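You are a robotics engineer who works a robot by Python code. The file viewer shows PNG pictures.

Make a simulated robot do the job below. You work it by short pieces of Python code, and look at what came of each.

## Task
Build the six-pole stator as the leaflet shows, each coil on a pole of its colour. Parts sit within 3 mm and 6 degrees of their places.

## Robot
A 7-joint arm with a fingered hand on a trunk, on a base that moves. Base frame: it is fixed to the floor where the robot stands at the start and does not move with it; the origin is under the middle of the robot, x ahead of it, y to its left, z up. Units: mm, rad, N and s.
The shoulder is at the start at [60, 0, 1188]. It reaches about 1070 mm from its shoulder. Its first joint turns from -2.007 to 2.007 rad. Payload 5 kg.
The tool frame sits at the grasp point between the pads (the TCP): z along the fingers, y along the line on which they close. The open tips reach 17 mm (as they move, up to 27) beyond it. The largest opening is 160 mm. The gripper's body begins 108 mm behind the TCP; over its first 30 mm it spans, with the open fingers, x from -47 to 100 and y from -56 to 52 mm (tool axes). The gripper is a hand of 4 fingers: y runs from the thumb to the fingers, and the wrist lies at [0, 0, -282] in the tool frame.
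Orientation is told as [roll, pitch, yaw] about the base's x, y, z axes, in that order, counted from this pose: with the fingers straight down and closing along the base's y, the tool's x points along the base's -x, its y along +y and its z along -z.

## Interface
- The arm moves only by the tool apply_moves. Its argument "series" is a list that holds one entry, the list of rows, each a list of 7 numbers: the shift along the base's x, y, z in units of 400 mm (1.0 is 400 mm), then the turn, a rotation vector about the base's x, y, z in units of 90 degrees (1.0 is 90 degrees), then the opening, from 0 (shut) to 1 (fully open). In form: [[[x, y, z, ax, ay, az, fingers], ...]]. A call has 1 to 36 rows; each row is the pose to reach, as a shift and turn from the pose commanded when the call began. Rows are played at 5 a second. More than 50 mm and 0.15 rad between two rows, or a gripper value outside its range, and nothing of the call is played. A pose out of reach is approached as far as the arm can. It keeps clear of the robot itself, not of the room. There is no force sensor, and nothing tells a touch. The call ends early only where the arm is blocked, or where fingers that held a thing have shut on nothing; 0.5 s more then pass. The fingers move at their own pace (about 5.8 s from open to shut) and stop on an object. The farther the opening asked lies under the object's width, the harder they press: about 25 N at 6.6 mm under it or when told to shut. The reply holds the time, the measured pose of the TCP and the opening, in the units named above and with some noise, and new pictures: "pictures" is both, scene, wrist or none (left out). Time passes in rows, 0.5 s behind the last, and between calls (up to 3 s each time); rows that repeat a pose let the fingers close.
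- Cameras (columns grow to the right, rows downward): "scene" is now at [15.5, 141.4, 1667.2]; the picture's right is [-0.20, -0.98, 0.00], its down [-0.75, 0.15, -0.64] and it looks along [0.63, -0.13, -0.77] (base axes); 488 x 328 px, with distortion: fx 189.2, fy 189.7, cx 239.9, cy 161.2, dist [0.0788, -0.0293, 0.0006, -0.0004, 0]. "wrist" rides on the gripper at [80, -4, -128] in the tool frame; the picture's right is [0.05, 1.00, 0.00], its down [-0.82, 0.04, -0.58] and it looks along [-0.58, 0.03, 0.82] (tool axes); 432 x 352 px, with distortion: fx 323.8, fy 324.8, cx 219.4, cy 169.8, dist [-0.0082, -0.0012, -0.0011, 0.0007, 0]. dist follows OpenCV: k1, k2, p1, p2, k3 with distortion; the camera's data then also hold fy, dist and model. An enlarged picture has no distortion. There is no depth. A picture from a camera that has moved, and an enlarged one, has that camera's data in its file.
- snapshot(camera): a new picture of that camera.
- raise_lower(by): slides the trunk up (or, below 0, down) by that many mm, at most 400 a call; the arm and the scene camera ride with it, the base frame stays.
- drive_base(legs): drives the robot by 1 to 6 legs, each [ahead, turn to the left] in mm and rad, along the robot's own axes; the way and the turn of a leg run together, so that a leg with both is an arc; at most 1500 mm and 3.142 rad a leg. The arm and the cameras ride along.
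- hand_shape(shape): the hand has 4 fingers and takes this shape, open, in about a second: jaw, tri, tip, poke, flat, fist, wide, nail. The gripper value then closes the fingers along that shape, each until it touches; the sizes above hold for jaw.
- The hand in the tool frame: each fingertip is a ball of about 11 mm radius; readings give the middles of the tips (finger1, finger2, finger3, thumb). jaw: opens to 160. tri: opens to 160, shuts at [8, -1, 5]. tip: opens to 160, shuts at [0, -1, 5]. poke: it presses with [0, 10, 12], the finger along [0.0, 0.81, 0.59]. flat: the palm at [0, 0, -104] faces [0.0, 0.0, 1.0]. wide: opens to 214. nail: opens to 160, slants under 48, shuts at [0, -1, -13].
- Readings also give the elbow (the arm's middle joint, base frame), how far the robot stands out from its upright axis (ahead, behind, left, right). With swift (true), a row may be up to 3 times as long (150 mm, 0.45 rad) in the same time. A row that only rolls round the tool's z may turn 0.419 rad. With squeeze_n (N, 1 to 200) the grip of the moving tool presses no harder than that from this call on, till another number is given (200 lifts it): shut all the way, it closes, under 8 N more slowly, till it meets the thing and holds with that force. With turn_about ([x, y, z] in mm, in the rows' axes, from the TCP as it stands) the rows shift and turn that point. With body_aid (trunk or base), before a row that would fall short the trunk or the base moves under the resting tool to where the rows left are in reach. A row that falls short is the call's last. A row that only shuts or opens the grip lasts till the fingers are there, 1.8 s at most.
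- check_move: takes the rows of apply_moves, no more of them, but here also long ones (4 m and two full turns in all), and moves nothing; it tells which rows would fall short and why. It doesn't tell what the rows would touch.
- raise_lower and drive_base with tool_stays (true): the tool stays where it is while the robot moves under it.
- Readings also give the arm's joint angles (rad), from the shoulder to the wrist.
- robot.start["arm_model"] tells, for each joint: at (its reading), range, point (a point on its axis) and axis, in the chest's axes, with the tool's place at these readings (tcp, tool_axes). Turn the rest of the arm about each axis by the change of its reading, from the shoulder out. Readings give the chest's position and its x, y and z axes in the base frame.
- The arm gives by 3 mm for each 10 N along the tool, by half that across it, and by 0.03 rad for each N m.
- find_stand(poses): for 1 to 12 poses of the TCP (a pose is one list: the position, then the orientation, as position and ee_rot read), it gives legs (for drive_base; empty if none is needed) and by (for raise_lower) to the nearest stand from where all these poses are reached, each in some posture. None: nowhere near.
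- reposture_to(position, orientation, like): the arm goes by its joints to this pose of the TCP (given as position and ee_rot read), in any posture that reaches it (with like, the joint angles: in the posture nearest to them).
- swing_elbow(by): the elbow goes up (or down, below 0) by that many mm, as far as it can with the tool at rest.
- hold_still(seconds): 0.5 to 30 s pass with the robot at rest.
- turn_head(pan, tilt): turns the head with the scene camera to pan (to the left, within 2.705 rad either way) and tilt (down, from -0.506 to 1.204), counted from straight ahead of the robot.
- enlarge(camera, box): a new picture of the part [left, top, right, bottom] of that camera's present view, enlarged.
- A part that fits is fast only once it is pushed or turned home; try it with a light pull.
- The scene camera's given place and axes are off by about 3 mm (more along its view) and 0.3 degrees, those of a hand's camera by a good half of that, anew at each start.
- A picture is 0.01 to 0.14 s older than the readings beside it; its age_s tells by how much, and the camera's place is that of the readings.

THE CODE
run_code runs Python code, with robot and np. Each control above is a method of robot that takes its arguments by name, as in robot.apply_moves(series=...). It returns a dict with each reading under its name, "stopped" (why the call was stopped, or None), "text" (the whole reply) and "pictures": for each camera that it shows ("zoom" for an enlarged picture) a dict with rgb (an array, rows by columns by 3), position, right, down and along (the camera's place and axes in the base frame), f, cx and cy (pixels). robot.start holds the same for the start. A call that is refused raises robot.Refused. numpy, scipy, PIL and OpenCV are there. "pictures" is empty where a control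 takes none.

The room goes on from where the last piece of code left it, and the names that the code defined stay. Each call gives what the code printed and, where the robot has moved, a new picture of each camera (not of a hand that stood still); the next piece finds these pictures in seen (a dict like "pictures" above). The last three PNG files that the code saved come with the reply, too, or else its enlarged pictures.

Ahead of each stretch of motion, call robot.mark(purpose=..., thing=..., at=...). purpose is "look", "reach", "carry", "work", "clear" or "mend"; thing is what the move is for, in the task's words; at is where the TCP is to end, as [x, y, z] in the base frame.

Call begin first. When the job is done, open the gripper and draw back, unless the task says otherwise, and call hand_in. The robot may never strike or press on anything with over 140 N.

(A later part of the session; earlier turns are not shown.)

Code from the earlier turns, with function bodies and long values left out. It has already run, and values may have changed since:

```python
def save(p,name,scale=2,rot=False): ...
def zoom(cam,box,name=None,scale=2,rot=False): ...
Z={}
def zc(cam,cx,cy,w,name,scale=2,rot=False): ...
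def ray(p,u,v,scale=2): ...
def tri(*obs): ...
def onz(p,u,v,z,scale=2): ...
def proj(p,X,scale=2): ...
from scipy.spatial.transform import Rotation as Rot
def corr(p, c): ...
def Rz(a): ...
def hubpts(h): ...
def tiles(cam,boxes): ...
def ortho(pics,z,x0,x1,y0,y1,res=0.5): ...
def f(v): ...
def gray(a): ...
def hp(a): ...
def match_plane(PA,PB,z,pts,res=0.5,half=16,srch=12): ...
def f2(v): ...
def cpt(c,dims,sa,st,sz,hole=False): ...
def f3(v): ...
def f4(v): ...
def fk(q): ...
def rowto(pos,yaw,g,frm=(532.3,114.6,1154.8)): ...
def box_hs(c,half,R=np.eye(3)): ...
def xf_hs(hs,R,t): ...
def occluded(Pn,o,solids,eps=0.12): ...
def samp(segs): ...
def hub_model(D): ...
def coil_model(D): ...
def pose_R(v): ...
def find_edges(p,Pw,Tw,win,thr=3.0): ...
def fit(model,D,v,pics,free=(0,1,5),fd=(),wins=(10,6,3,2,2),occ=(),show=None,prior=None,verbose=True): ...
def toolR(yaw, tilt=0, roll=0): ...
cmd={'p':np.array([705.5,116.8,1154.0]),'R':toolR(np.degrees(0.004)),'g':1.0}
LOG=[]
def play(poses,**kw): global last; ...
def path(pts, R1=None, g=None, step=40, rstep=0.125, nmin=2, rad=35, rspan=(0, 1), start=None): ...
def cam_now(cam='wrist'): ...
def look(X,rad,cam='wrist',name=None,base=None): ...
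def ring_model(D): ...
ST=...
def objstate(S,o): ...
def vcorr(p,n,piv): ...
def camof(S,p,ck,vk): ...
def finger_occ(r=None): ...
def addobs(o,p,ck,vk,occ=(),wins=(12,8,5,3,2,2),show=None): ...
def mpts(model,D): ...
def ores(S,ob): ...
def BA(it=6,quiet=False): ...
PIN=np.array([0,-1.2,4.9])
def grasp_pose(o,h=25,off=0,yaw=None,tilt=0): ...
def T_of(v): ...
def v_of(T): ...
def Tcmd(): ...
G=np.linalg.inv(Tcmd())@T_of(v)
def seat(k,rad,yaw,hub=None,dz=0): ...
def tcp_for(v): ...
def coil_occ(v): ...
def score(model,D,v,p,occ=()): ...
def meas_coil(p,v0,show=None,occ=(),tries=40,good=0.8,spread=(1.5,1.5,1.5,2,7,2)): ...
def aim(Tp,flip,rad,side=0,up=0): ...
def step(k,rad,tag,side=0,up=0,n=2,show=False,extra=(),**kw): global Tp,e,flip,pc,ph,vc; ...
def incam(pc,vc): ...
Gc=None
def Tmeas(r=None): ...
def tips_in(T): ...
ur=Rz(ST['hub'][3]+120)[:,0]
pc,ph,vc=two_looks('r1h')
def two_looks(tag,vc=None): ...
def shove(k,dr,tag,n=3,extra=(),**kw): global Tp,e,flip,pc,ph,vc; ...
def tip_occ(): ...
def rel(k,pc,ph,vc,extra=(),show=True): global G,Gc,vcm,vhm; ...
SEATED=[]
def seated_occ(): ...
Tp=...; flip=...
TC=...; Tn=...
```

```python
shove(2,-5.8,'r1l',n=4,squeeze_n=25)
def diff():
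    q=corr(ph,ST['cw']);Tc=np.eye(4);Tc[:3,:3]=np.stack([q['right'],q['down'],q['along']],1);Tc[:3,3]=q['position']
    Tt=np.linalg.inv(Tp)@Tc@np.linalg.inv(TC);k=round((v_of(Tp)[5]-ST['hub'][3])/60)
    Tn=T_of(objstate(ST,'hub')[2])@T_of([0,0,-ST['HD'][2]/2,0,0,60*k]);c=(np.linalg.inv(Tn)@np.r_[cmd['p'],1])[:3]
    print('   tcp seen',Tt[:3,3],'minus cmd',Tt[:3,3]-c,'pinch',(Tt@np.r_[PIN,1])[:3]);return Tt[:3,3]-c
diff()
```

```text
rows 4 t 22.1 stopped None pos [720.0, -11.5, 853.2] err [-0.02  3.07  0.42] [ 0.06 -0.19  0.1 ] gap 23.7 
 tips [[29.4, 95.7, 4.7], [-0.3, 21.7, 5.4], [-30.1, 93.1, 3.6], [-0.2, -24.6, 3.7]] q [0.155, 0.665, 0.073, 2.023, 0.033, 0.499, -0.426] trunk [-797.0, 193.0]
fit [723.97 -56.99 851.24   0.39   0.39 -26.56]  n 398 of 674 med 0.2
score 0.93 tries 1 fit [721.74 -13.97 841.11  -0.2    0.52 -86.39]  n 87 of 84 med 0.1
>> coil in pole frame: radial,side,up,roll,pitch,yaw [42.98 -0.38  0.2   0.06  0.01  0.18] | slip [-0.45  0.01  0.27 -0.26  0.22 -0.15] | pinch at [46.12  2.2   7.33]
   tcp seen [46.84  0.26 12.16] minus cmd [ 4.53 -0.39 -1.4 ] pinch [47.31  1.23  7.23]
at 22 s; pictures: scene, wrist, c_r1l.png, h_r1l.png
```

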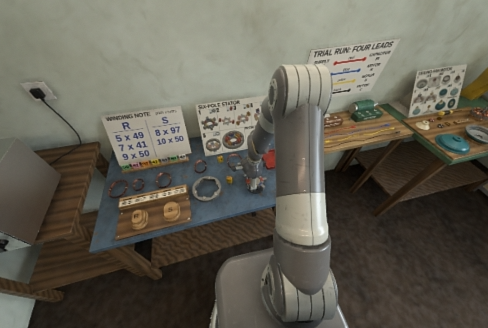

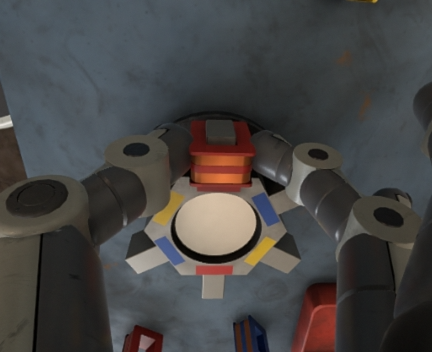

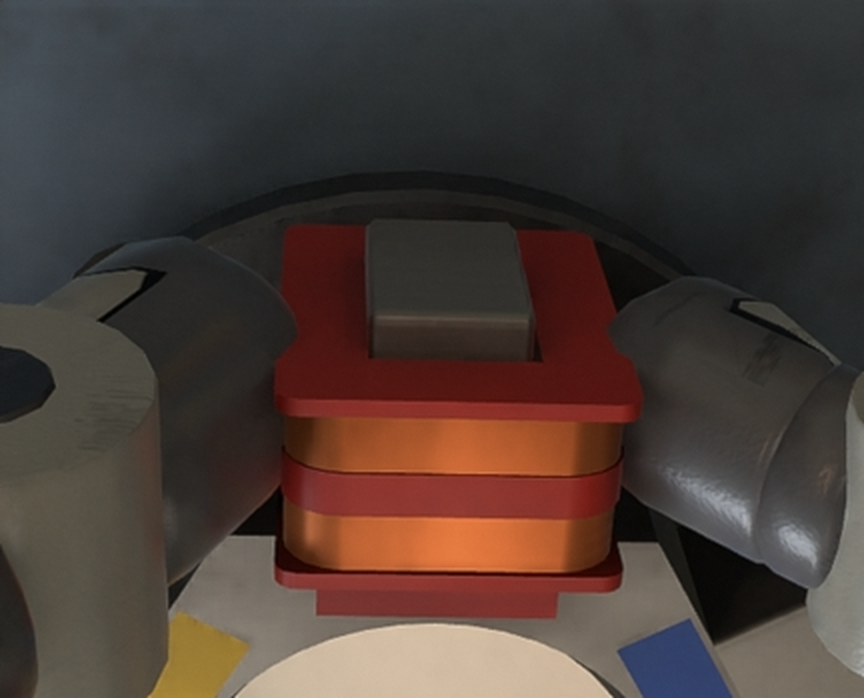

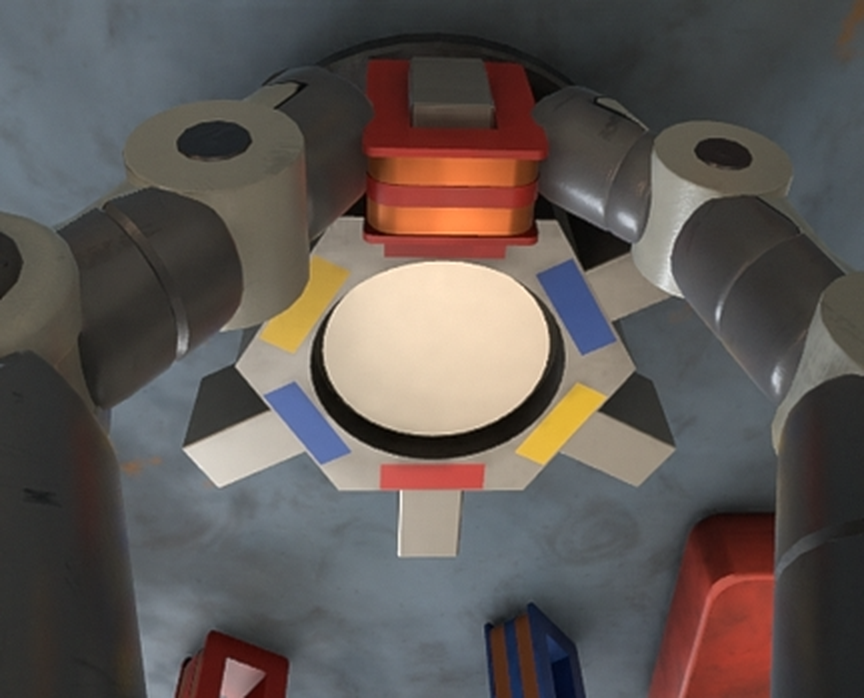

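```python
shove(2,5.6,'r1m',n=3);diff()
```

```text
rows 3 t 23.6 stopped None pos [719.6, -9.2, 852.9] err [-0.09 -0.22  0.07] [-0.  -0.2  0.1] gap 23.7 
 tips [[29.4, 95.7, 4.7], [-0.3, 21.7, 5.4], [-30.1, 93.1, 3.6], [-0.2, -24.6, 3.7]] q [0.143, 0.663, 0.07, 2.026, 0.033, 0.494, -0.415] trunk [-797.0, 193.0]
fit [722.67 -56.85 851.18   0.21   0.3  -26.85]  n 350 of 628 med 0.16
score 0.79 tries 25 fit [720.44 -11.71 841.28  -2.47   0.33 -87.44]  n 96 of 97 med 0.14
>> coil in pole frame: radial,side,up,roll,pitch,yaw [45.14 -0.29  0.57  2.31 -0.   -0.6 ] | slip [ 0.39  0.39  0.01 -2.28 -0.04 -1.  ] | pinch at [48.22  1.41  7.24]
   tcp seen [49.38  0.76 12.52] minus cmd [ 1.47  0.12 -1.08] pinch [49.85  1.73  7.6 ]
at 24 s; pictures: scene, wrist, c_r1m.png, h_r1m.png
```

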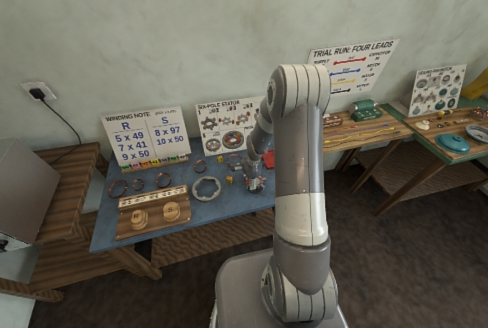

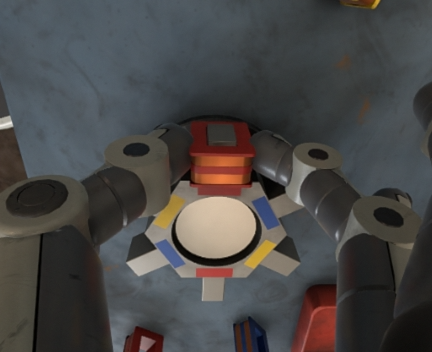

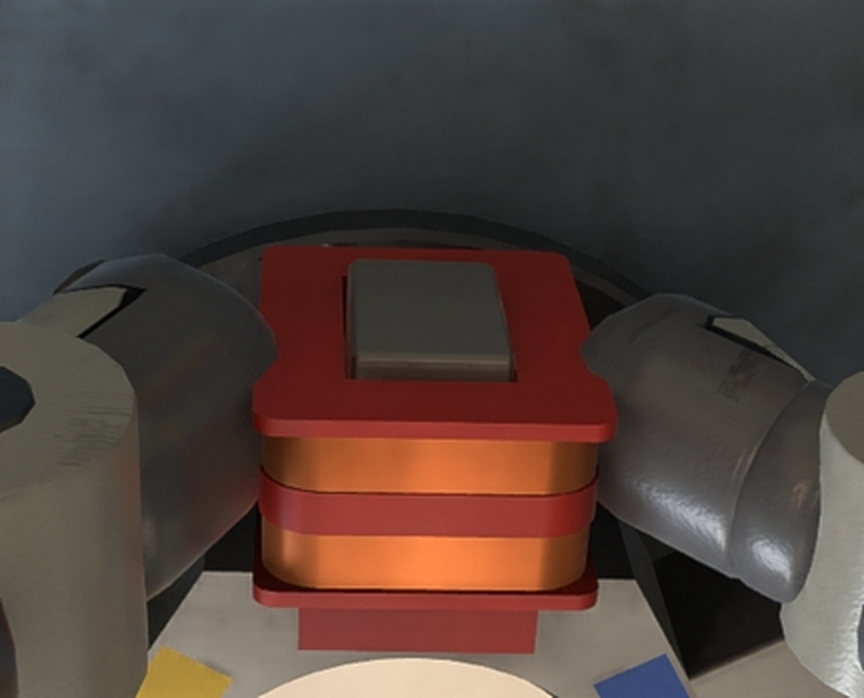

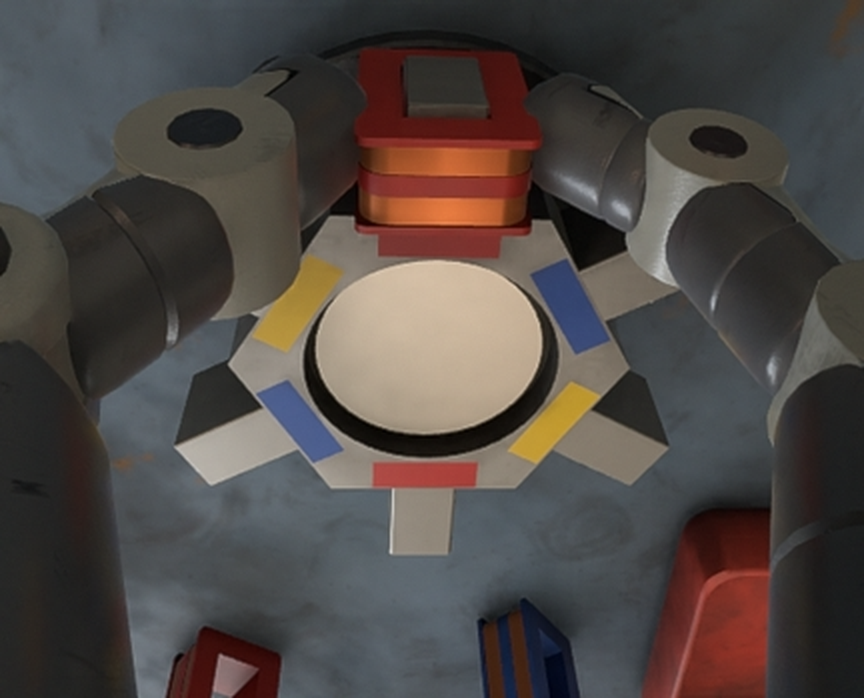

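```python
def cmdcam(p,li):
    T=np.eye(4);T[:3,:3]=LOG[li][1];T[:3,3]=LOG[li][0];T=T@TC;q=dict(p);q['right'],q['down'],q['along']=T[:3,:3].T;q['position']=T[:3,3];return q
tags=('r1e','r1f','r1g','r1h','r1i','r1j','r1k','r1l','r1m');L0=len(LOG)-9
ref=cmdcam(Z['h_r1k'],L0+6)
pts=[tuple(onz(ref,u,v,798)[:2]) for u,v in[(135,470),(630,520),(300,570),(520,560)]]
def disc_model(D):
    a=np.radians(np.arange(0,360,5.));return np.c_[D[0]*np.cos(a),D[0]*np.sin(a),0*a],np.c_[-np.sin(a),np.cos(a),0*a],[]
Rn=Tn[:3,:3]
for i,t in enumerate(tags):
    q=cmdcam(Z['h_'+t],L0+i)
    m=match_plane([ref],[q],798,pts,res=0.25,half=9,srch=7)
    sh=[(Rn.T@np.r_[np.array(a)-b,0])[:2] for a,b,c in m if c>0.7]
    vh=fit(hub_model,ST['HD'],objstate(ST,'hub')[2]+[0,{'r1g':-4,'r1l':-4,'r1i':-2}.get(t,0),0,0,0,0],[q],free=(0,1,2,5),wins=(12,8,5,3,2,2),occ=coil_occ(seat(2,{'r1e':65,'r1f':61}.get(t,44),0))+finger_occ(),verbose=False)
    vd,dd=fit(disc_model,[21.3],vh+[0,0,-0.5,0,0,0],[q],free=(0,1),fd=(0,),wins=(6,4,2,2),verbose=False)
    print(t,'hand vs table',np.median(sh,0) if sh else None,len(sh),'| hub',Rn.T@(vh[:3]-ST['hub'][:3]),round(vh[5],2),'| hub-post',(Rn.T@(vh[:3]-vd[:3]))[:2],dd)
```

```text
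r1e hand vs table [-0.35 -0.33] 3 | hub [-0.74  1.12 -0.42] -26.61 | hub-post [-2.81 -0.14] [22.1]
r1f hand vs table [-0.28  0.19] 4 | hub [-1.27  0.67 -0.2 ] -26.32 | hub-post [-2.74 -0.19] [22.1]
r1g hand vs table [ 4.37 -0.03] 4 | hub [-4.71  0.44  0.57] -26.0 | hub-post [-2.91 -0.21] [22.11]
r1h hand vs table [ 0.69 -0.05] 4 | hub [-0.78  0.35  1.01] -26.05 | hub-post [-3.04 -0.21] [22.08]
r1i hand vs table [ 3.   -0.27] 4 | hub [-2.67  0.43  1.23] -26.52 | hub-post [-2.96 -0.36] [22.1]
r1j hand vs table [-0.23 -0.35] 4 | hub [-0.06  0.5   0.85] -26.52 | hub-post [-2.94 -0.37] [22.09]
r1k hand vs table [ 0. -0.] 4 | hub [-0.12  0.23  0.78] -26.41 | hub-post [-2.66 -0.29] [22.1]
r1l hand vs table [ 4.73 -0.56] 4 | hub [-4.79  0.62  0.73] -26.66 | hub-post [-3.06 -0.38] [22.1]
r1m hand vs table [ 0.97 -0.33] 4 | hub [-1.44  0.34  0.73] -26.9 | hub-post [-2.92 -0.49] [22.08]
at 24 s; pictures: none, as the robot has not moved
```

```python
robot.mark(purpose='mend',thing='first red coil',at=[float(x) for x in cmd['p']+ur*8])
shove(2,8,'r1n',n=4,squeeze_n=15);diff()
```

```text
rows 4 t 24.7 stopped None pos [719.2, 0.1, 852.2] err [-0.05  1.09 -0.68] [-0.  -0.2  0.1] gap 23.9 
 tips [[29.4, 95.7, 4.7], [-0.3, 21.7, 5.4], [-30.1, 93.1, 3.6], [-0.6, -25.1, 3.3]] q [0.126, 0.663, 0.068, 2.028, 0.035, 0.492, -0.398] trunk [-797.0, 193.0]
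fit [722.35 -56.73 849.96   0.14   0.23 -27.32]  n 396 of 694 med 0.17
score 0.94 tries 1 fit [719.65  -3.55 840.14  -0.24   0.33 -86.37]  n 126 of 124 med 0.1
>> coil in pole frame: radial,side,up,roll,pitch,yaw [53.21  0.2   0.7   0.11 -0.09  0.95] | slip [-0.07 -0.42 -0.19  2.24 -0.02  1.09] | pinch at [57.39  1.47  7.81]
   tcp seen [57.36  0.84 12.84] minus cmd [ 1.45  0.24 -0.82] pinch [57.83  1.82  7.91]
at 25 s; pictures: scene, wrist, c_r1n.png, h_r1n.png
```

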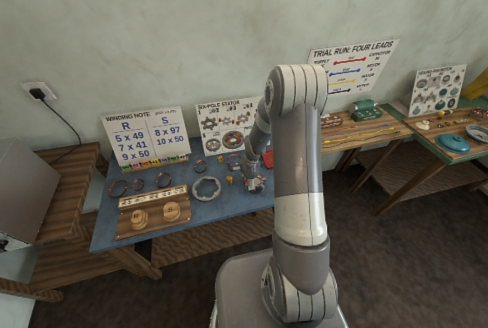

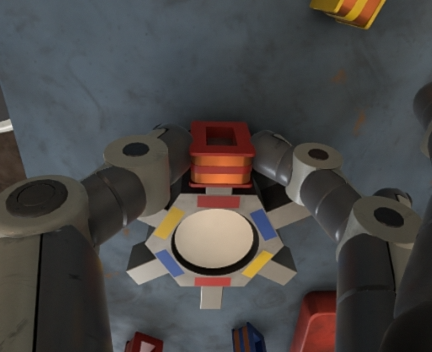

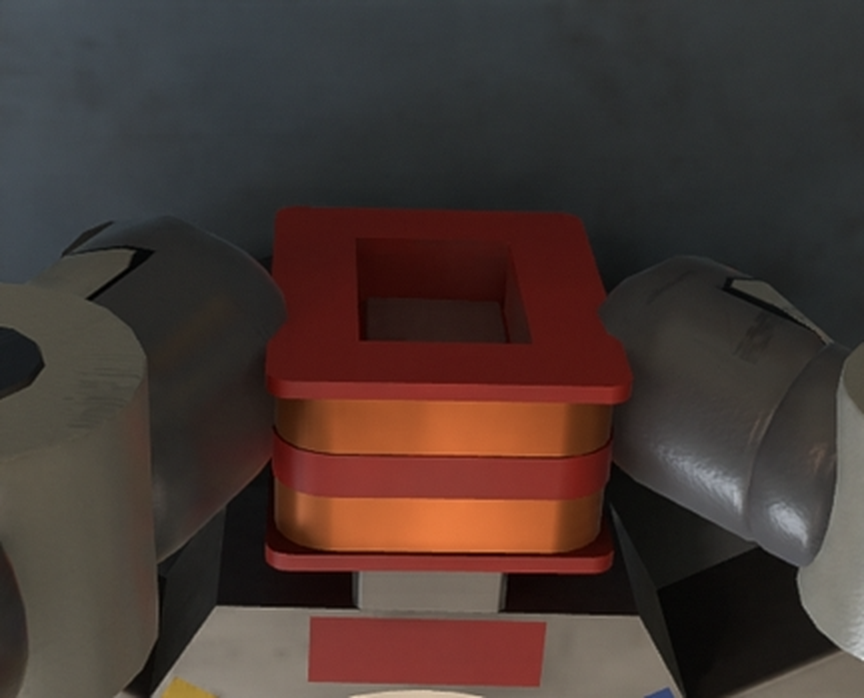

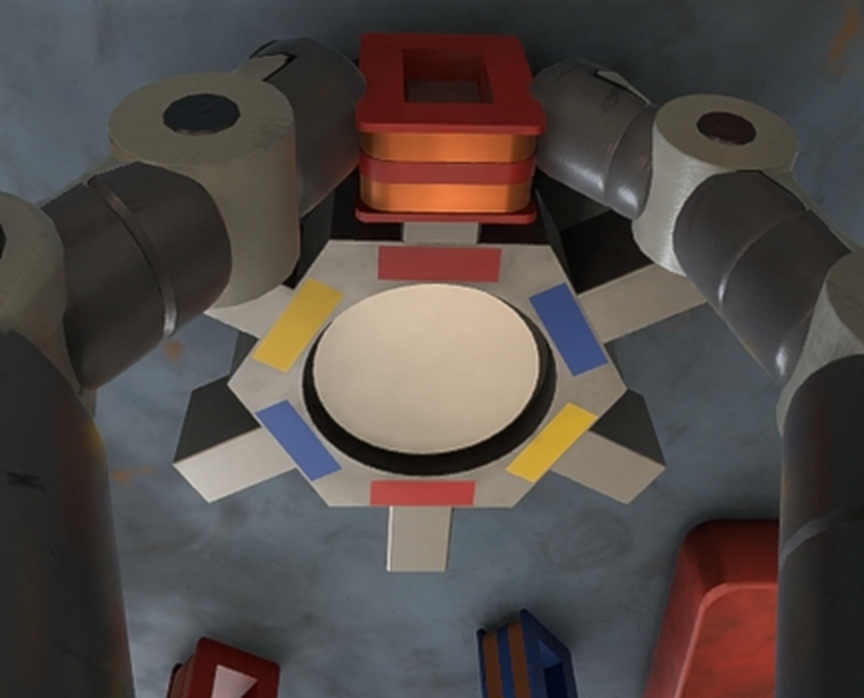

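```python
def hubpost():
    q=corr(ph,ST['cw']);vd=fit(disc_model,[22.1],vhm+np.r_[(q['position']-vhm[:3])[:2]/np.linalg.norm((q['position']-vhm[:3])[:2])*2.9,-0.5,0,0,0],[q],free=(0,1),wins=(6,4,2,2),verbose=False)
    print('   hub-post',(Tp[:3,:3].T@(vhm[:3]-vd[:3]))[:2])
hubpost()
robot.mark(purpose='work',thing='first red coil',at=[float(x) for x in aim(Tp,flip,40.3)[0]])
tp,tR=aim(Tp,flip,40.3,0.3,0.3)
play(path([tp],nmin=5))
pc,ph,vc=two_looks('r1o',v_of(Tp@T_of([43.1,0,0,0,0,180*flip])))
Tp,flip,e=rel(2,pc,ph,vc,show=False);diff();hubpost()
```

```text
hub-post [-2.82 -0.76]
rows 5 t 25.9 stopped None pos [719.0, -9.4, 852.6] err [-0.77  4.47  0.18] [ 0.06 -0.19  0.1 ] gap 23.9 
 tips [[29.4, 95.7, 4.7], [-0.3, 21.7, 5.4], [-30.1, 93.1, 3.6], [-0.6, -25.1, 3.3]] q [0.154, 0.665, 0.073, 2.025, 0.031, 0.496, -0.422] trunk [-797.0, 193.0]
fit [723.4  -57.53 849.98   0.11   0.19 -26.72]  n 407 of 684 med 0.2
score 0.97 tries 1 fit [720.96 -14.53 839.59  -0.09   0.29 -86.46]  n 84 of 79 med 0.11
>> coil in pole frame: radial,side,up,roll,pitch,yaw [43.04 -0.04  0.2  -0.02 -0.11  0.27] | slip [-0.18  0.02 -0.2   0.09 -0.09 -0.08] | pinch at [48.8   2.61  8.25]
   tcp seen [46.99  0.58 12.54] minus cmd [ 3.96 -0.28 -0.66] pinch [47.47  1.55  7.62]
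   hub-post [-2.98 -0.43]
at 26 s; pictures: scene, wrist, c_r1o.png, h_r1o.png
```

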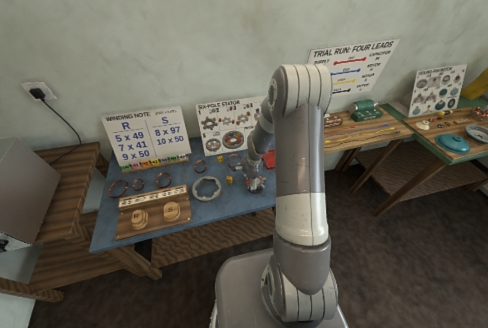

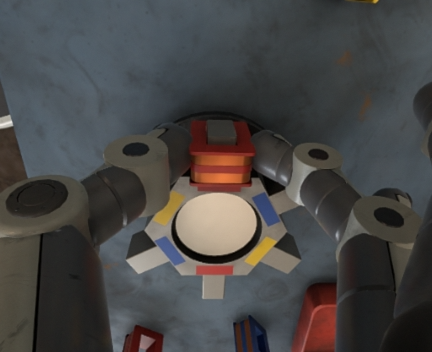

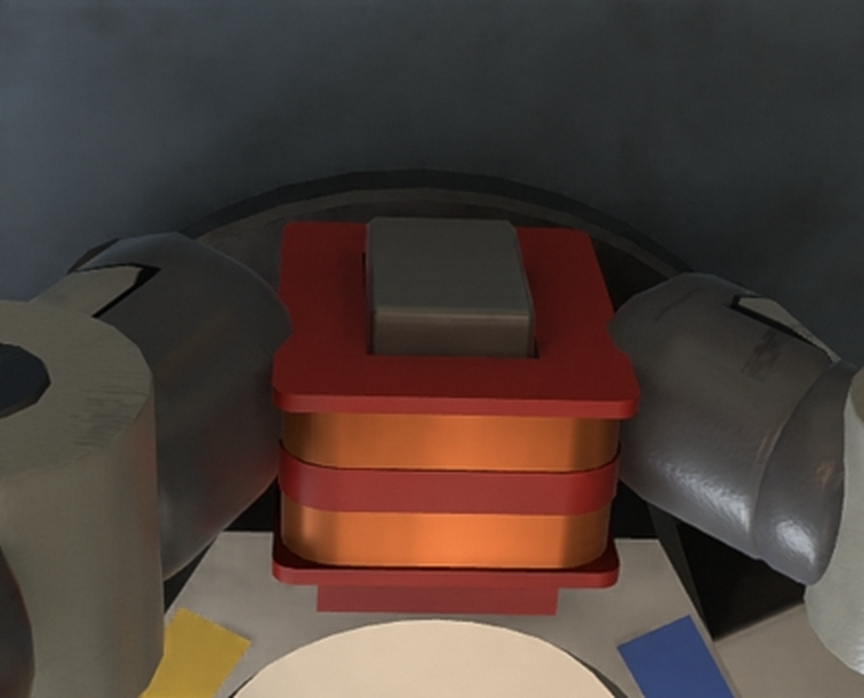

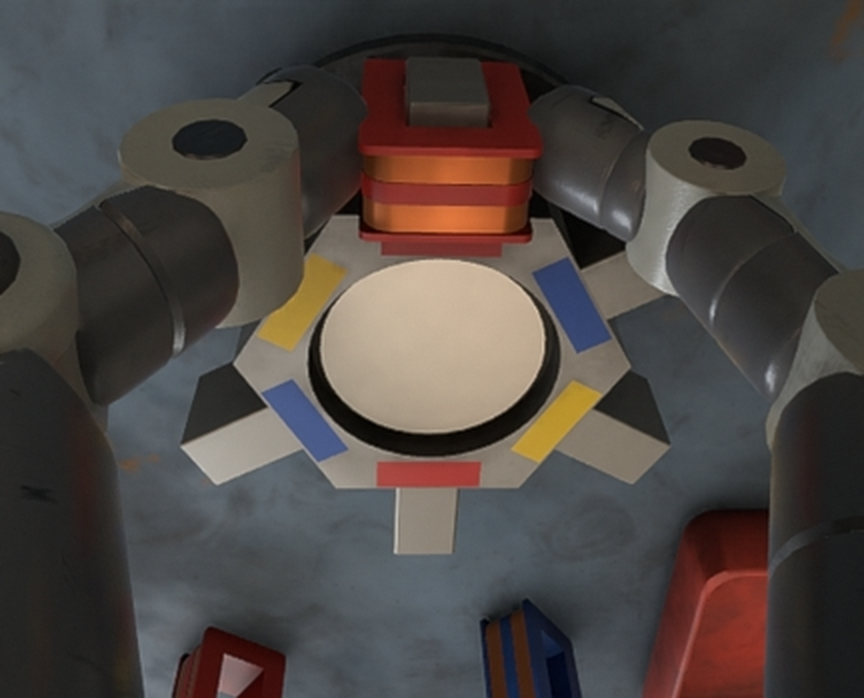

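```python
p0=cmd['p'].copy();Rr=cmd['R'];u=Tp[:3,0]
play([(p0+u*1.2,Rr,0),(p0+u*2.2,Rr,0),(p0+u*3.2,Rr,0),(p0+u*4.2,Rr,0)],squeeze_n=2)
pc,ph,vc=two_looks('r1p',v_of(Tp@T_of([43.5,0,0,0,0,180*flip])))
Tp,flip,e=rel(2,pc,ph,vc,show=False);diff();hubpost()
```

```text
rows 4 t 27.9 stopped None pos [720.1, -9.6, 853.2] err [0.57 0.07 0.76] [-0.  -0.2  0.1] gap 24.0 
 tips [[30.4, 114.5, -5.7], [0.0, 23.6, 6.5], [-29.8, 114.8, -6.5], [0.5, -25.6, 3.9]] q [0.147, 0.663, 0.072, 2.026, 0.031, 0.494, -0.417] trunk [-797.0, 193.0]
fit [724.24 -55.44 849.8    0.18   0.11 -26.65]  n 420 of 684 med 0.21
score 0.91 tries 3 fit [721.57 -11.41 838.84  -0.31   1.02 -86.39]  n 113 of 108 med 0.12
>> coil in pole frame: radial,side,up,roll,pitch,yaw [44.08  0.1  -0.39  0.31 -0.81  0.27] | slip [ 0.1   0.15 -0.62 -0.28  0.69  0.09] | pinch at [46.5   2.44  9.04]
   tcp seen [48.12  0.86 12.57] minus cmd [ 0.9   0.02 -0.64] pinch [48.61  1.84  7.65]
   hub-post [-2.97 -0.41]
at 28 s; pictures: scene, wrist, c_r1p.png, h_r1p.png
```

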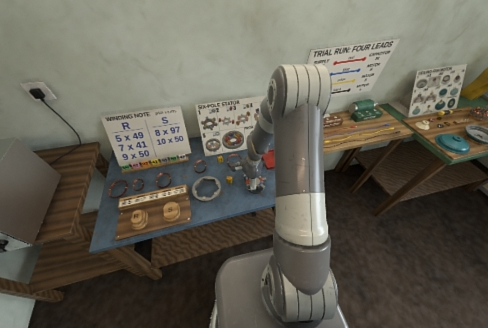

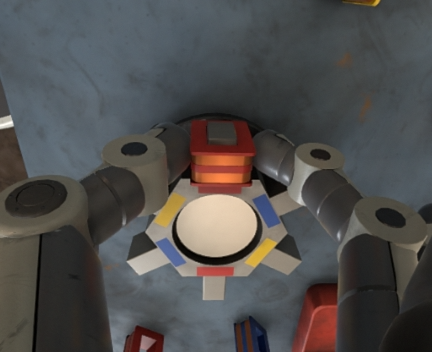

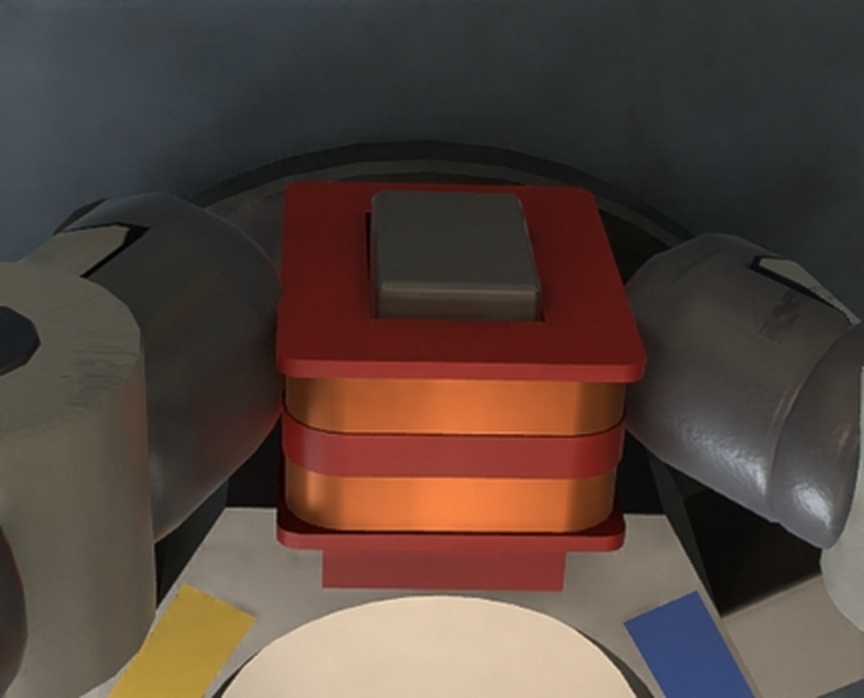

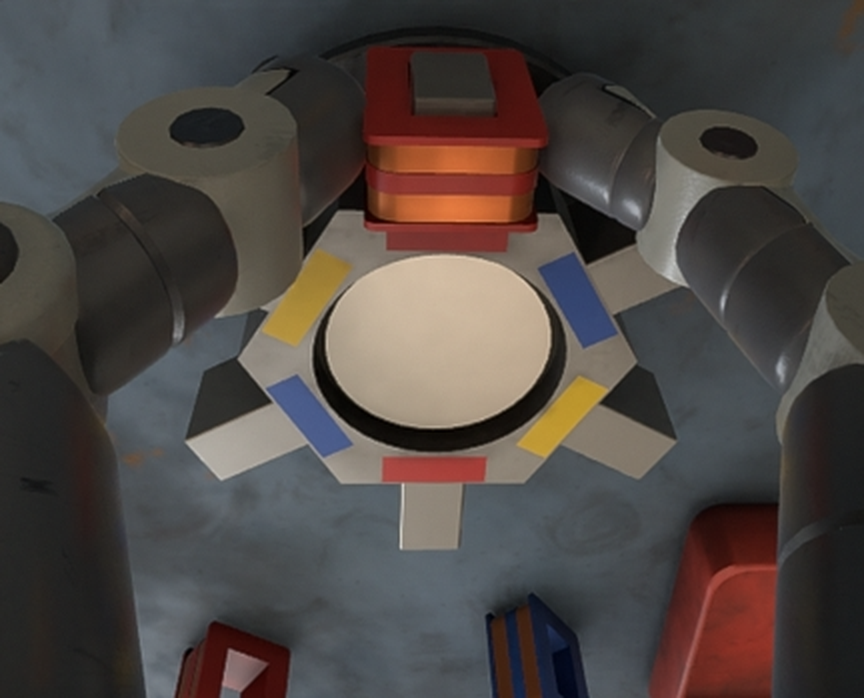

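```python
p0=cmd['p'].copy();Rr=cmd['R'];u=Tp[:3,0]
play([(p0-u*1.2,Rr,0),(p0-u*2.4,Rr,0)],squeeze_n=8)
robot.mark(purpose='clear',thing='first red coil',at=[float(x) for x in p0+[0,0,50]])
p1=p0-u*1.2
play([(p0-u*2.0,Rr,36/160)]+path([p1+[0,0,45]],g=44/160,nmin=3,start=(p0-u*2.0,Rr,0)))
def check_seated(ks,name='chk',rad=66):
    p=look(ST['hub'][:3],rad,name=name);q=corr(p,ST['cw']);fo=finger_occ()
    vh=fit(hub_model,ST['HD'],objstate(ST,'hub')[2],[q],free=(0,1,2,5),wins=(12,8,5,3,2,2),occ=fo+sum([coil_occ(seat(k,43.3,0)) for k in ks],[]))
    hs=[xf_hs(h,pose_R(vh),vh[:3]) for h in hub_model(ST['HD']+[.4,1.6,1.2,0,0,0,0,0])[2]]
    for k in ks:
        Tk=T_of(vh)@T_of([0,0,-ST['HD'][2]/2,0,0,60*k]);v0=v_of(Tk@T_of([43.3,0,-0.3,0,0,0]));pk=corr(look(v0[:3],32),ST['cw'])
        oc=fo+hs+sum([coil_occ(seat(j,43.3,0)) for j in ks if j!=k],[])
        try:
            v=fit(coil_model,ST['CD'],v0,[pk],free=(0,1,5),wins=(12,8,5,3,2),occ=oc,verbose=False)
            print('pole',k,v_of(np.linalg.inv(Tk)@T_of(v)),'score',round(score(coil_model,ST['CD'],v,pk,oc),2))
        except Exception as ex: print('pole',k,'not seen')
    return p,vh
p,vh=check_seated([2]);SEATED=[2]
for o in('r2','b2'):
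    pk=look(objstate(ST,o)[2][:3],35,name='w_'+o);addobs(o,pk,'cw','w%d'%len(LOG),wins=(20,12,8,3,2,2))
addobs('hub',p,'cw','w%d'%len(LOG),finger_occ()+seated_occ())
BA(3,quiet=['cw','zt','hub','r2','b2'])
```

```text
rows 2 t 28.8 stopped None pos [720.6, -11.1, 851.3] err [ 0.93  0.97 -1.13] [-0.  -0.2  0.1] gap 25.0 
 tips [[30.1, 102.2, 1.3], [-0.9, 23.1, 6.4], [-30.1, 104.0, -0.1], [-0.8, -25.3, 3.8]] q [0.152, 0.667, 0.072, 2.025, 0.031, 0.496, -0.421] trunk [-797.0, 193.0]
rows 4 t 30.7 stopped None pos [720.5, -10.0, 897.1] err [ 0.9   0.87 -0.33] [ 0.12 -0.3  -0.03] gap 43.1 
 tips [[30.0, 123.2, -12.5], [0.3, 32.5, 6.8], [-29.8, 122.3, -12.4], [-0.1, -34.8, 3.9]] q [0.143, 0.567, 0.063, 2.033, -0.002, 0.599, -0.431] trunk [-797.0, 193.0]
fit [723.81 -57.24 850.46   0.     0.   -26.5 ]  n 329 of 341 med 0.21
pole 2 [43.11 -0.43 -0.3   0.    0.    0.06] score 0.93
r2 w18 fit [ 676.58 -230.48  817.54    0.      0.     60.18]  n 169 of 165 med 0.14
b2 w18 fit [ 773.71 -213.15  817.67    0.      0.     40.5 ]  n 157 of 156 med 0.09
hub w18 fit [723.81 -57.24 850.46   0.     0.   -26.5 ]  n 329 of 341 med 0.21
cw [-0.08 -0.16 -0.05  0.02 -2.88 -1.8 ] +- [0.04 0.07 0.09 0.44 1.   1.57]
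zt [798.4] +- [1.87]
hub [723.39 -56.9  850.27 -26.53] +- [0.44 0.45 1.84 0.11]
r2 [ 676.12 -229.52   60.02] +- [0.61 0.53 0.15]
b2 [ 773.11 -212.62   40.48] +- [0.64 0.6  0.14]
[('r1', 's1', 0.14), ('ring', 's1', 0.11), ('b1', 's1', 0.22), ('hub', 'w4', 0.18), ('hub', 'w5', 0.16), ('r2', 'w18', 0.17), ('b2', 'w18', 0.1), ('hub', 'w18', 0.19)]
at 31 s; pictures: scene, wrist, chk.png, w_r2.png, w_b2.png
```

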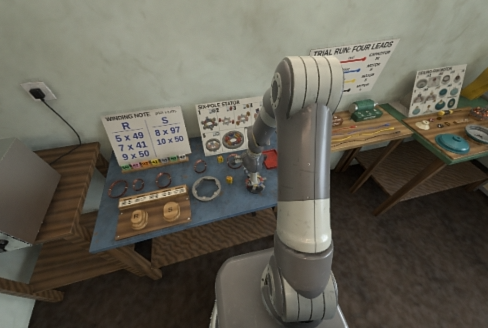

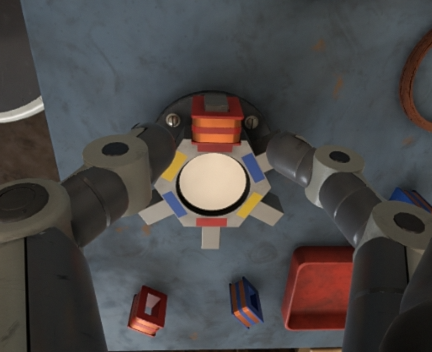

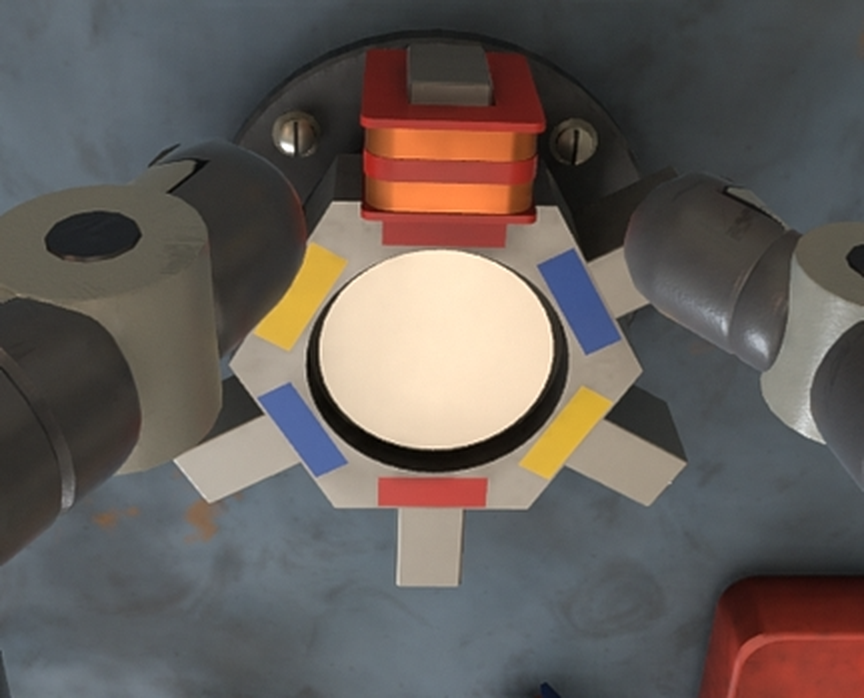

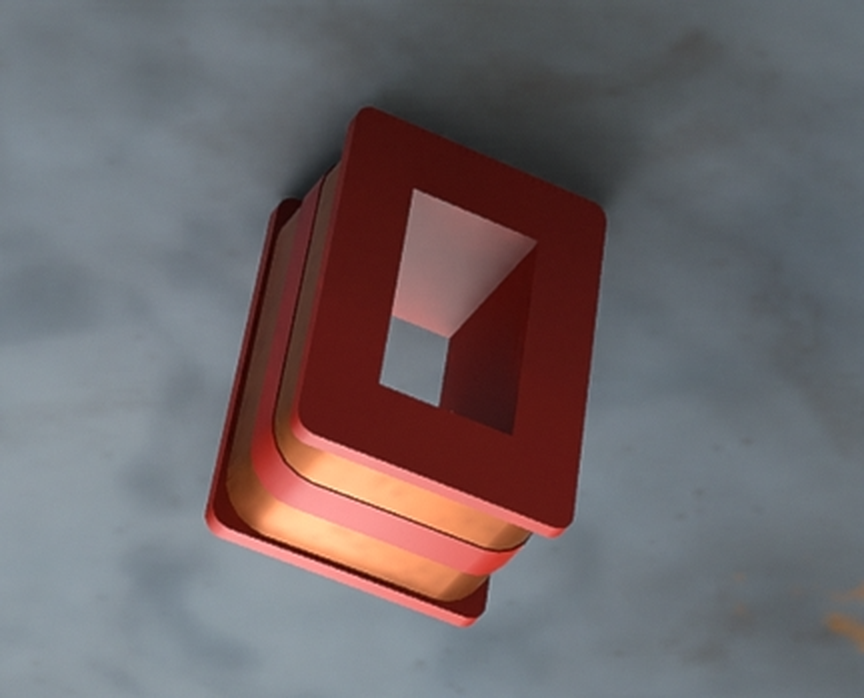

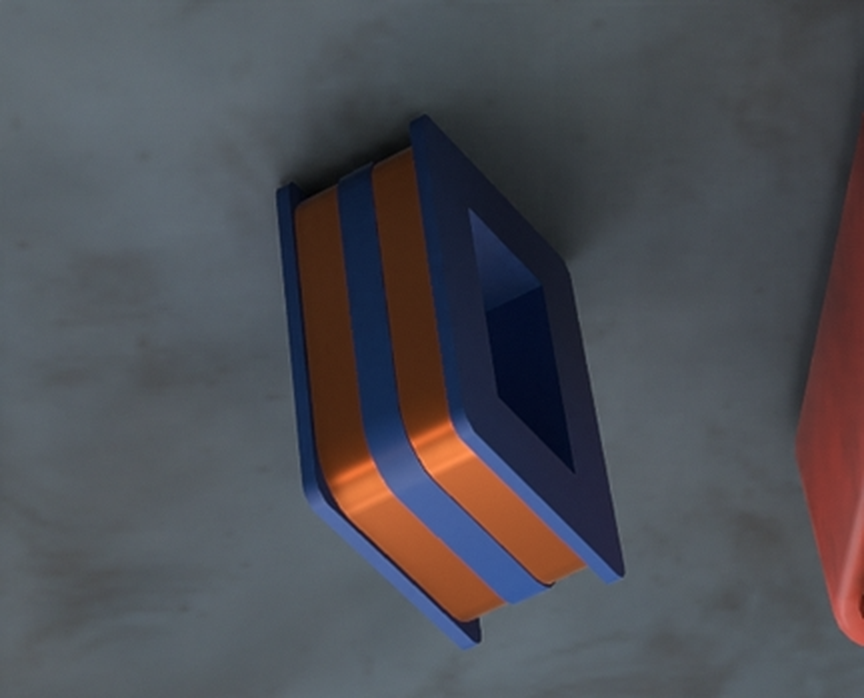

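```python
q=dict(Z['h_r1p']);q['right'],q['down'],q['along']=TC[:3,:3].T;q['position']=TC[:3,3]
def onx(u,v,x): o,dv=ray(q,u,v);return o+dv*(x-o[0])/dv[0]
for hw in(11,13,15):
    print(hw,'thumb',onx(206,125,hw),onx(117,135,hw),onx(296,132,hw),'far rim',onx(235,316,-hw),'| finger',onx(728,140,hw),onx(657,143,hw),onx(798,152,hw),onx(672,283,-hw))
def dbox(Pn,c,half,R): 
    qq=np.abs((Pn-c)@R)-half;return np.linalg.norm(np.maximum(qq,0),axis=1)+np.minimum(qq.max(1),0)
def clear(d_,z0,tau,lat,rb,kn,kr,kh,rad=43.1):
    t=np.radians(tau);up=np.array([np.sin(t),0,np.cos(t)]);ax=np.array([np.cos(t),0,-np.sin(t)]);ey=np.array([0,1.,0])
    b=np.array([rad+d_,lat,z0]);k=b+ey*kn[0]+up*kn[1];L=np.array([b+(k-b)*s for s in np.linspace(0,1,20)])
    C=np.array([k+ax*h+rr*(ey*np.cos(a)+up*np.sin(a)) for h in np.linspace(-kh,kh,9) for a in np.linspace(0,6.28,40) for rr in(kr,kr*.6)])
    nb=(Rz(60)@[43.1,0,0],np.array([9,15,19.]),Rz(60))
    hubd=min(dbox(L,np.zeros(3),np.array([34.2,19.75,11]),Rz(a)).min() for a in(0,60))
    return np.array([dbox(L,*nb).min()-rb,dbox(C,*nb).min(),hubd-rb])
for tau in(0,15,25,35):
    for d_,z0 in((4,8),(4,12),(5,10),(5,13),(6,12)):
        print(tau,d_,z0,'thumb',clear(d_,z0,tau,25.5,12.3,(17,22),14,13),'finger',clear(d_,z0,tau,23.8,10.6,(19,17),12,11.5))
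```

```text
11 thumb [ 11.   -36.54 -14.19] [ 11.   -48.51 -17.93] [ 11.   -23.12 -15.07] far rim [-11.   -30.84 -31.44] | finger [ 11.    42.08 -12.12] [ 11.    30.86 -13.85] [ 11.    52.05 -14.69] [-11.    36.09 -20.31]
13 thumb [ 13.   -35.64 -17.38] [ 13.   -47.28 -21.01] [ 13.   -22.59 -18.23] far rim [-13.   -31.41 -29.37] | finger [ 13.    40.8  -15.36] [ 13.    29.89 -17.04] [ 13.    50.49 -17.86] [-13.    36.94 -18.  ]
15 thumb [ 15.   -34.74 -20.56] [ 15.   -46.05 -24.09] [ 15.   -22.06 -21.39] far rim [-15.   -31.98 -27.29] | finger [ 15.    39.52 -18.61] [ 15.    28.92 -20.24] [ 15.    48.93 -21.03] [-15.    37.8  -15.69]
0 4 8 thumb [-3.75 -2.08  1.82] finger [-2.47 -2.45  2.92]
0 4 12 thumb [-2.65  1.29  1.86] finger [-1.6  -0.94  2.96]
0 5 10 thumb [-2.36 -0.2   2.74] finger [-1.2  -1.69  3.88]
0 5 13 thumb [-1.47  2.29  2.87] finger [-0.36 -0.21  4.01]
0 6 12 thumb [-0.92  1.32  3.7 ] finger [ 0.23 -0.38  4.87]
15 4 8 thumb [-0.8   0.7   1.82] finger [ 0.38 -0.74  2.92]
15 4 12 thumb [-0.56  4.14  1.86] finger [0.58 1.57 2.96]
15 5 10 thumb [0.19 2.61 2.74] finger [1.36 0.39 3.88]
15 5 13 thumb [0.43 5.28 2.87] finger [1.67 2.62 4.01]
15 6 12 thumb [1.22 4.65 3.7 ] finger [2.46 1.86 4.87]
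25 4 8 thumb [0.59 2.58 1.82] finger [1.83 0.8  2.92]
25 4 12 thumb [0.6  5.75 1.86] finger [1.84 3.21 2.96]
25 5 10 thumb [1.47 4.55 2.74] finger [2.76 1.79 3.88]
25 5 13 thumb [1.47 7.06 2.87] finger [2.82 4.34 4.01]
25 6 12 thumb [2.34 6.59 3.7 ] finger [3.7  3.85 4.87]
35 4 8 thumb [0.74 4.41 1.82] finger [2.89 2.18 2.92]
35 4 12 thumb [0.74 7.51 1.86] finger [2.89 4.84 2.96]
35 5 10 thumb [1.61 6.46 2.74] finger [3.77 3.88 3.88]
35 5 13 thumb [1.61 8.88 2.87] finger [3.77 6.17 4.01]
35 6 12 thumb [2.47 8.61 3.7 ] finger [4.66 5.94 4.87]
at 31 s; pictures: none, as the robot has not moved
```

```python
TCAL=np.zeros(3)
def pick_pose(o,yaw,out,d_=4.5,z0=8,tau=20):
    # out=+1: the side along the yaw direction will face outward
    a=ST[o][2];a=a+180*np.round((yaw-a)/180)
    return grasp_pose(o,h=19+z0,off=out*d_,yaw=a,tilt=out*tau)+(a,)
gp,gR,ga=pick_pose('r2',-120,+1,tau=15)
print(gp,gR[:,2])
robot.mark(purpose='reach',thing='second red coil',at=[float(x) for x in gp])
play(path([[gp[0],gp[1],897],gp],gR,46/160,step=36,rspan=(0,0.85),rad=40))
def at_pick(o,ga,tag):
    global vpk
    v0=objstate(ST,o)[2].copy();v0[5]=ga;p=look(v0[:3],36,name='p_'+tag);vpk=meas_coil(p,v0,show='a.png')
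    Tt=np.linalg.inv(incam(p,vpk))@np.linalg.inv(TC)
    print('pinch in coil frame',(Tt@np.r_[PIN,1])[:3],'pinch axis',Tt[:3,1]);return (Tt@np.r_[PIN,1])[:3]
pp=at_pick('r2',ga,'r2')
```

```text
[ 674.14 -235.04  830.17] [ 0.16  0.21 -0.97]
rows 12 t 33.5 stopped None pos [674.0, -235.5, 829.5] err [-0.14 -0.46 -0.67] [ 0.07 -0.16 -0.05] gap 44.9 
 tips [[30.0, 123.2, -12.5], [0.1, 33.6, 7.7], [-29.8, 125.1, -14.9], [-0.1, -34.8, 3.9]] q [0.705, 0.757, 0.077, 1.957, 0.34, 0.55, -0.703] trunk [-797.0, 193.0]
score 0.92 tries 1 fit [ 676.56 -228.05  817.39    0.03    0.   -120.04]  n 132 of 134 med 0.11
pinch in coil frame [2.96 1.31 6.49] pinch axis [-0.    1.    0.03]
at 33 s; pictures: scene, wrist, p_r2.png, a.png
```

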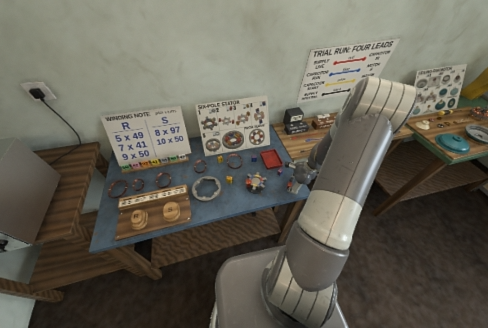

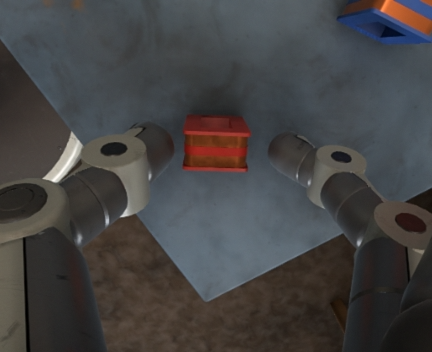

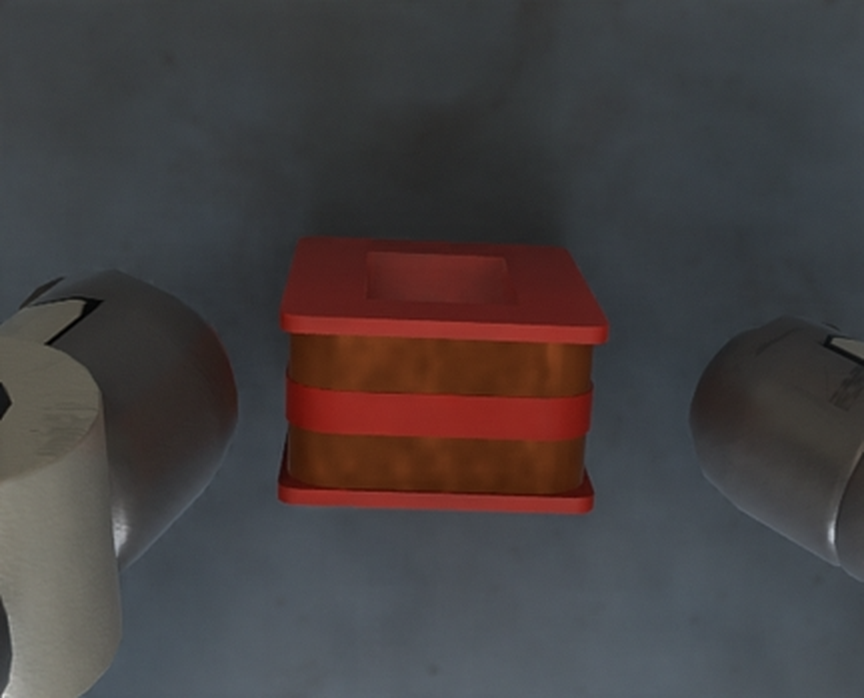

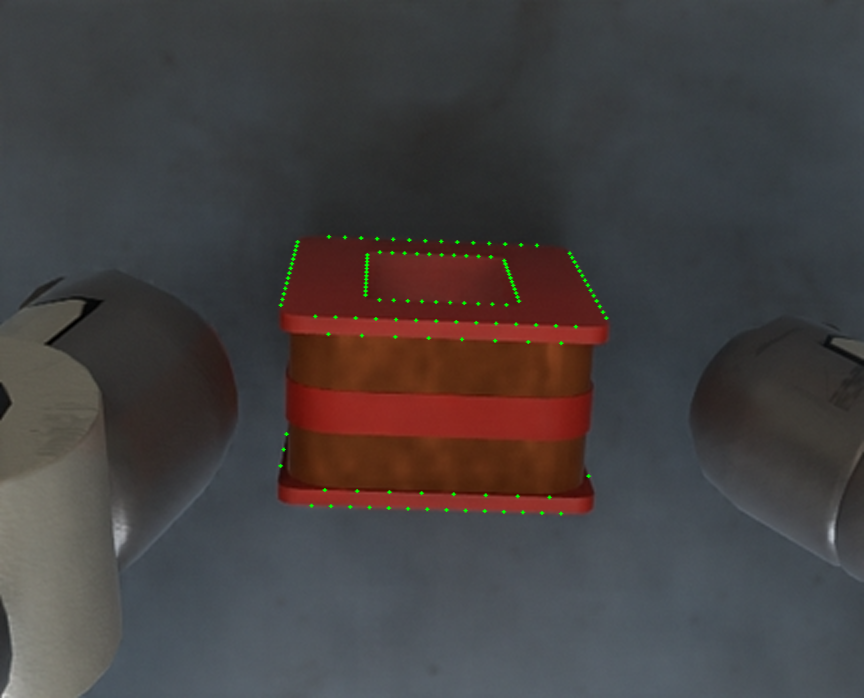

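```python
def close_lift(pp,ga,want=(4.3,-1.0,7),lift=18,sq=8,tag='x'):
    global G,Gc,vcm
    p1=cmd['p']+Rz(ga)@(np.array(want)-pp);Rr=cmd['R'];dp=p1-cmd['p']
    ps=[(p1,Rr,36/160),(p1,Rr,0.0)]+path([p1+[0,0,lift]],start=(p1,Rr,0.0),nmin=3)
    play(ps,squeeze_n=sq)
    v0=vpk+[0,0,lift,0,0,0];p=look(v0[:3],36,name='l_'+tag);vcm=meas_coil(p,v0,occ=tip_occ(),show='a.png')
    Gc=incam(p,vcm);Tt=np.linalg.inv(Gc)@np.linalg.inv(TC);G=TC@Gc
    print('pinch in coil frame',(Tt@np.r_[PIN,1])[:3],'pinch axis',Tt[:3,1])
close_lift(pp,ga,tag='r2')
```

```text
rows 5 t 35.7 stopped None pos [671.6, -235.7, 848.8] err [ 0.13 -0.66  0.12] [ 0.02 -0.13  0.07] gap 26.2 
 tips [[29.6, 103.4, 0.3], [0.3, 22.2, 6.0], [-30.1, 100.0, 1.8], [0.0, -25.7, 3.9]] q [0.703, 0.707, 0.068, 1.977, 0.325, 0.581, -0.7] trunk [-797.0, 193.0]
score 0.92 tries 1 fit [ 675.26 -229.42  836.76   -0.14   -0.47 -119.91]  n 128 of 130 med 0.13
pinch in coil frame [ 4.71 -0.92  7.31] pinch axis [-0.    1.    0.04]
at 36 s; pictures: scene, wrist, l_r2.png, a.png
```

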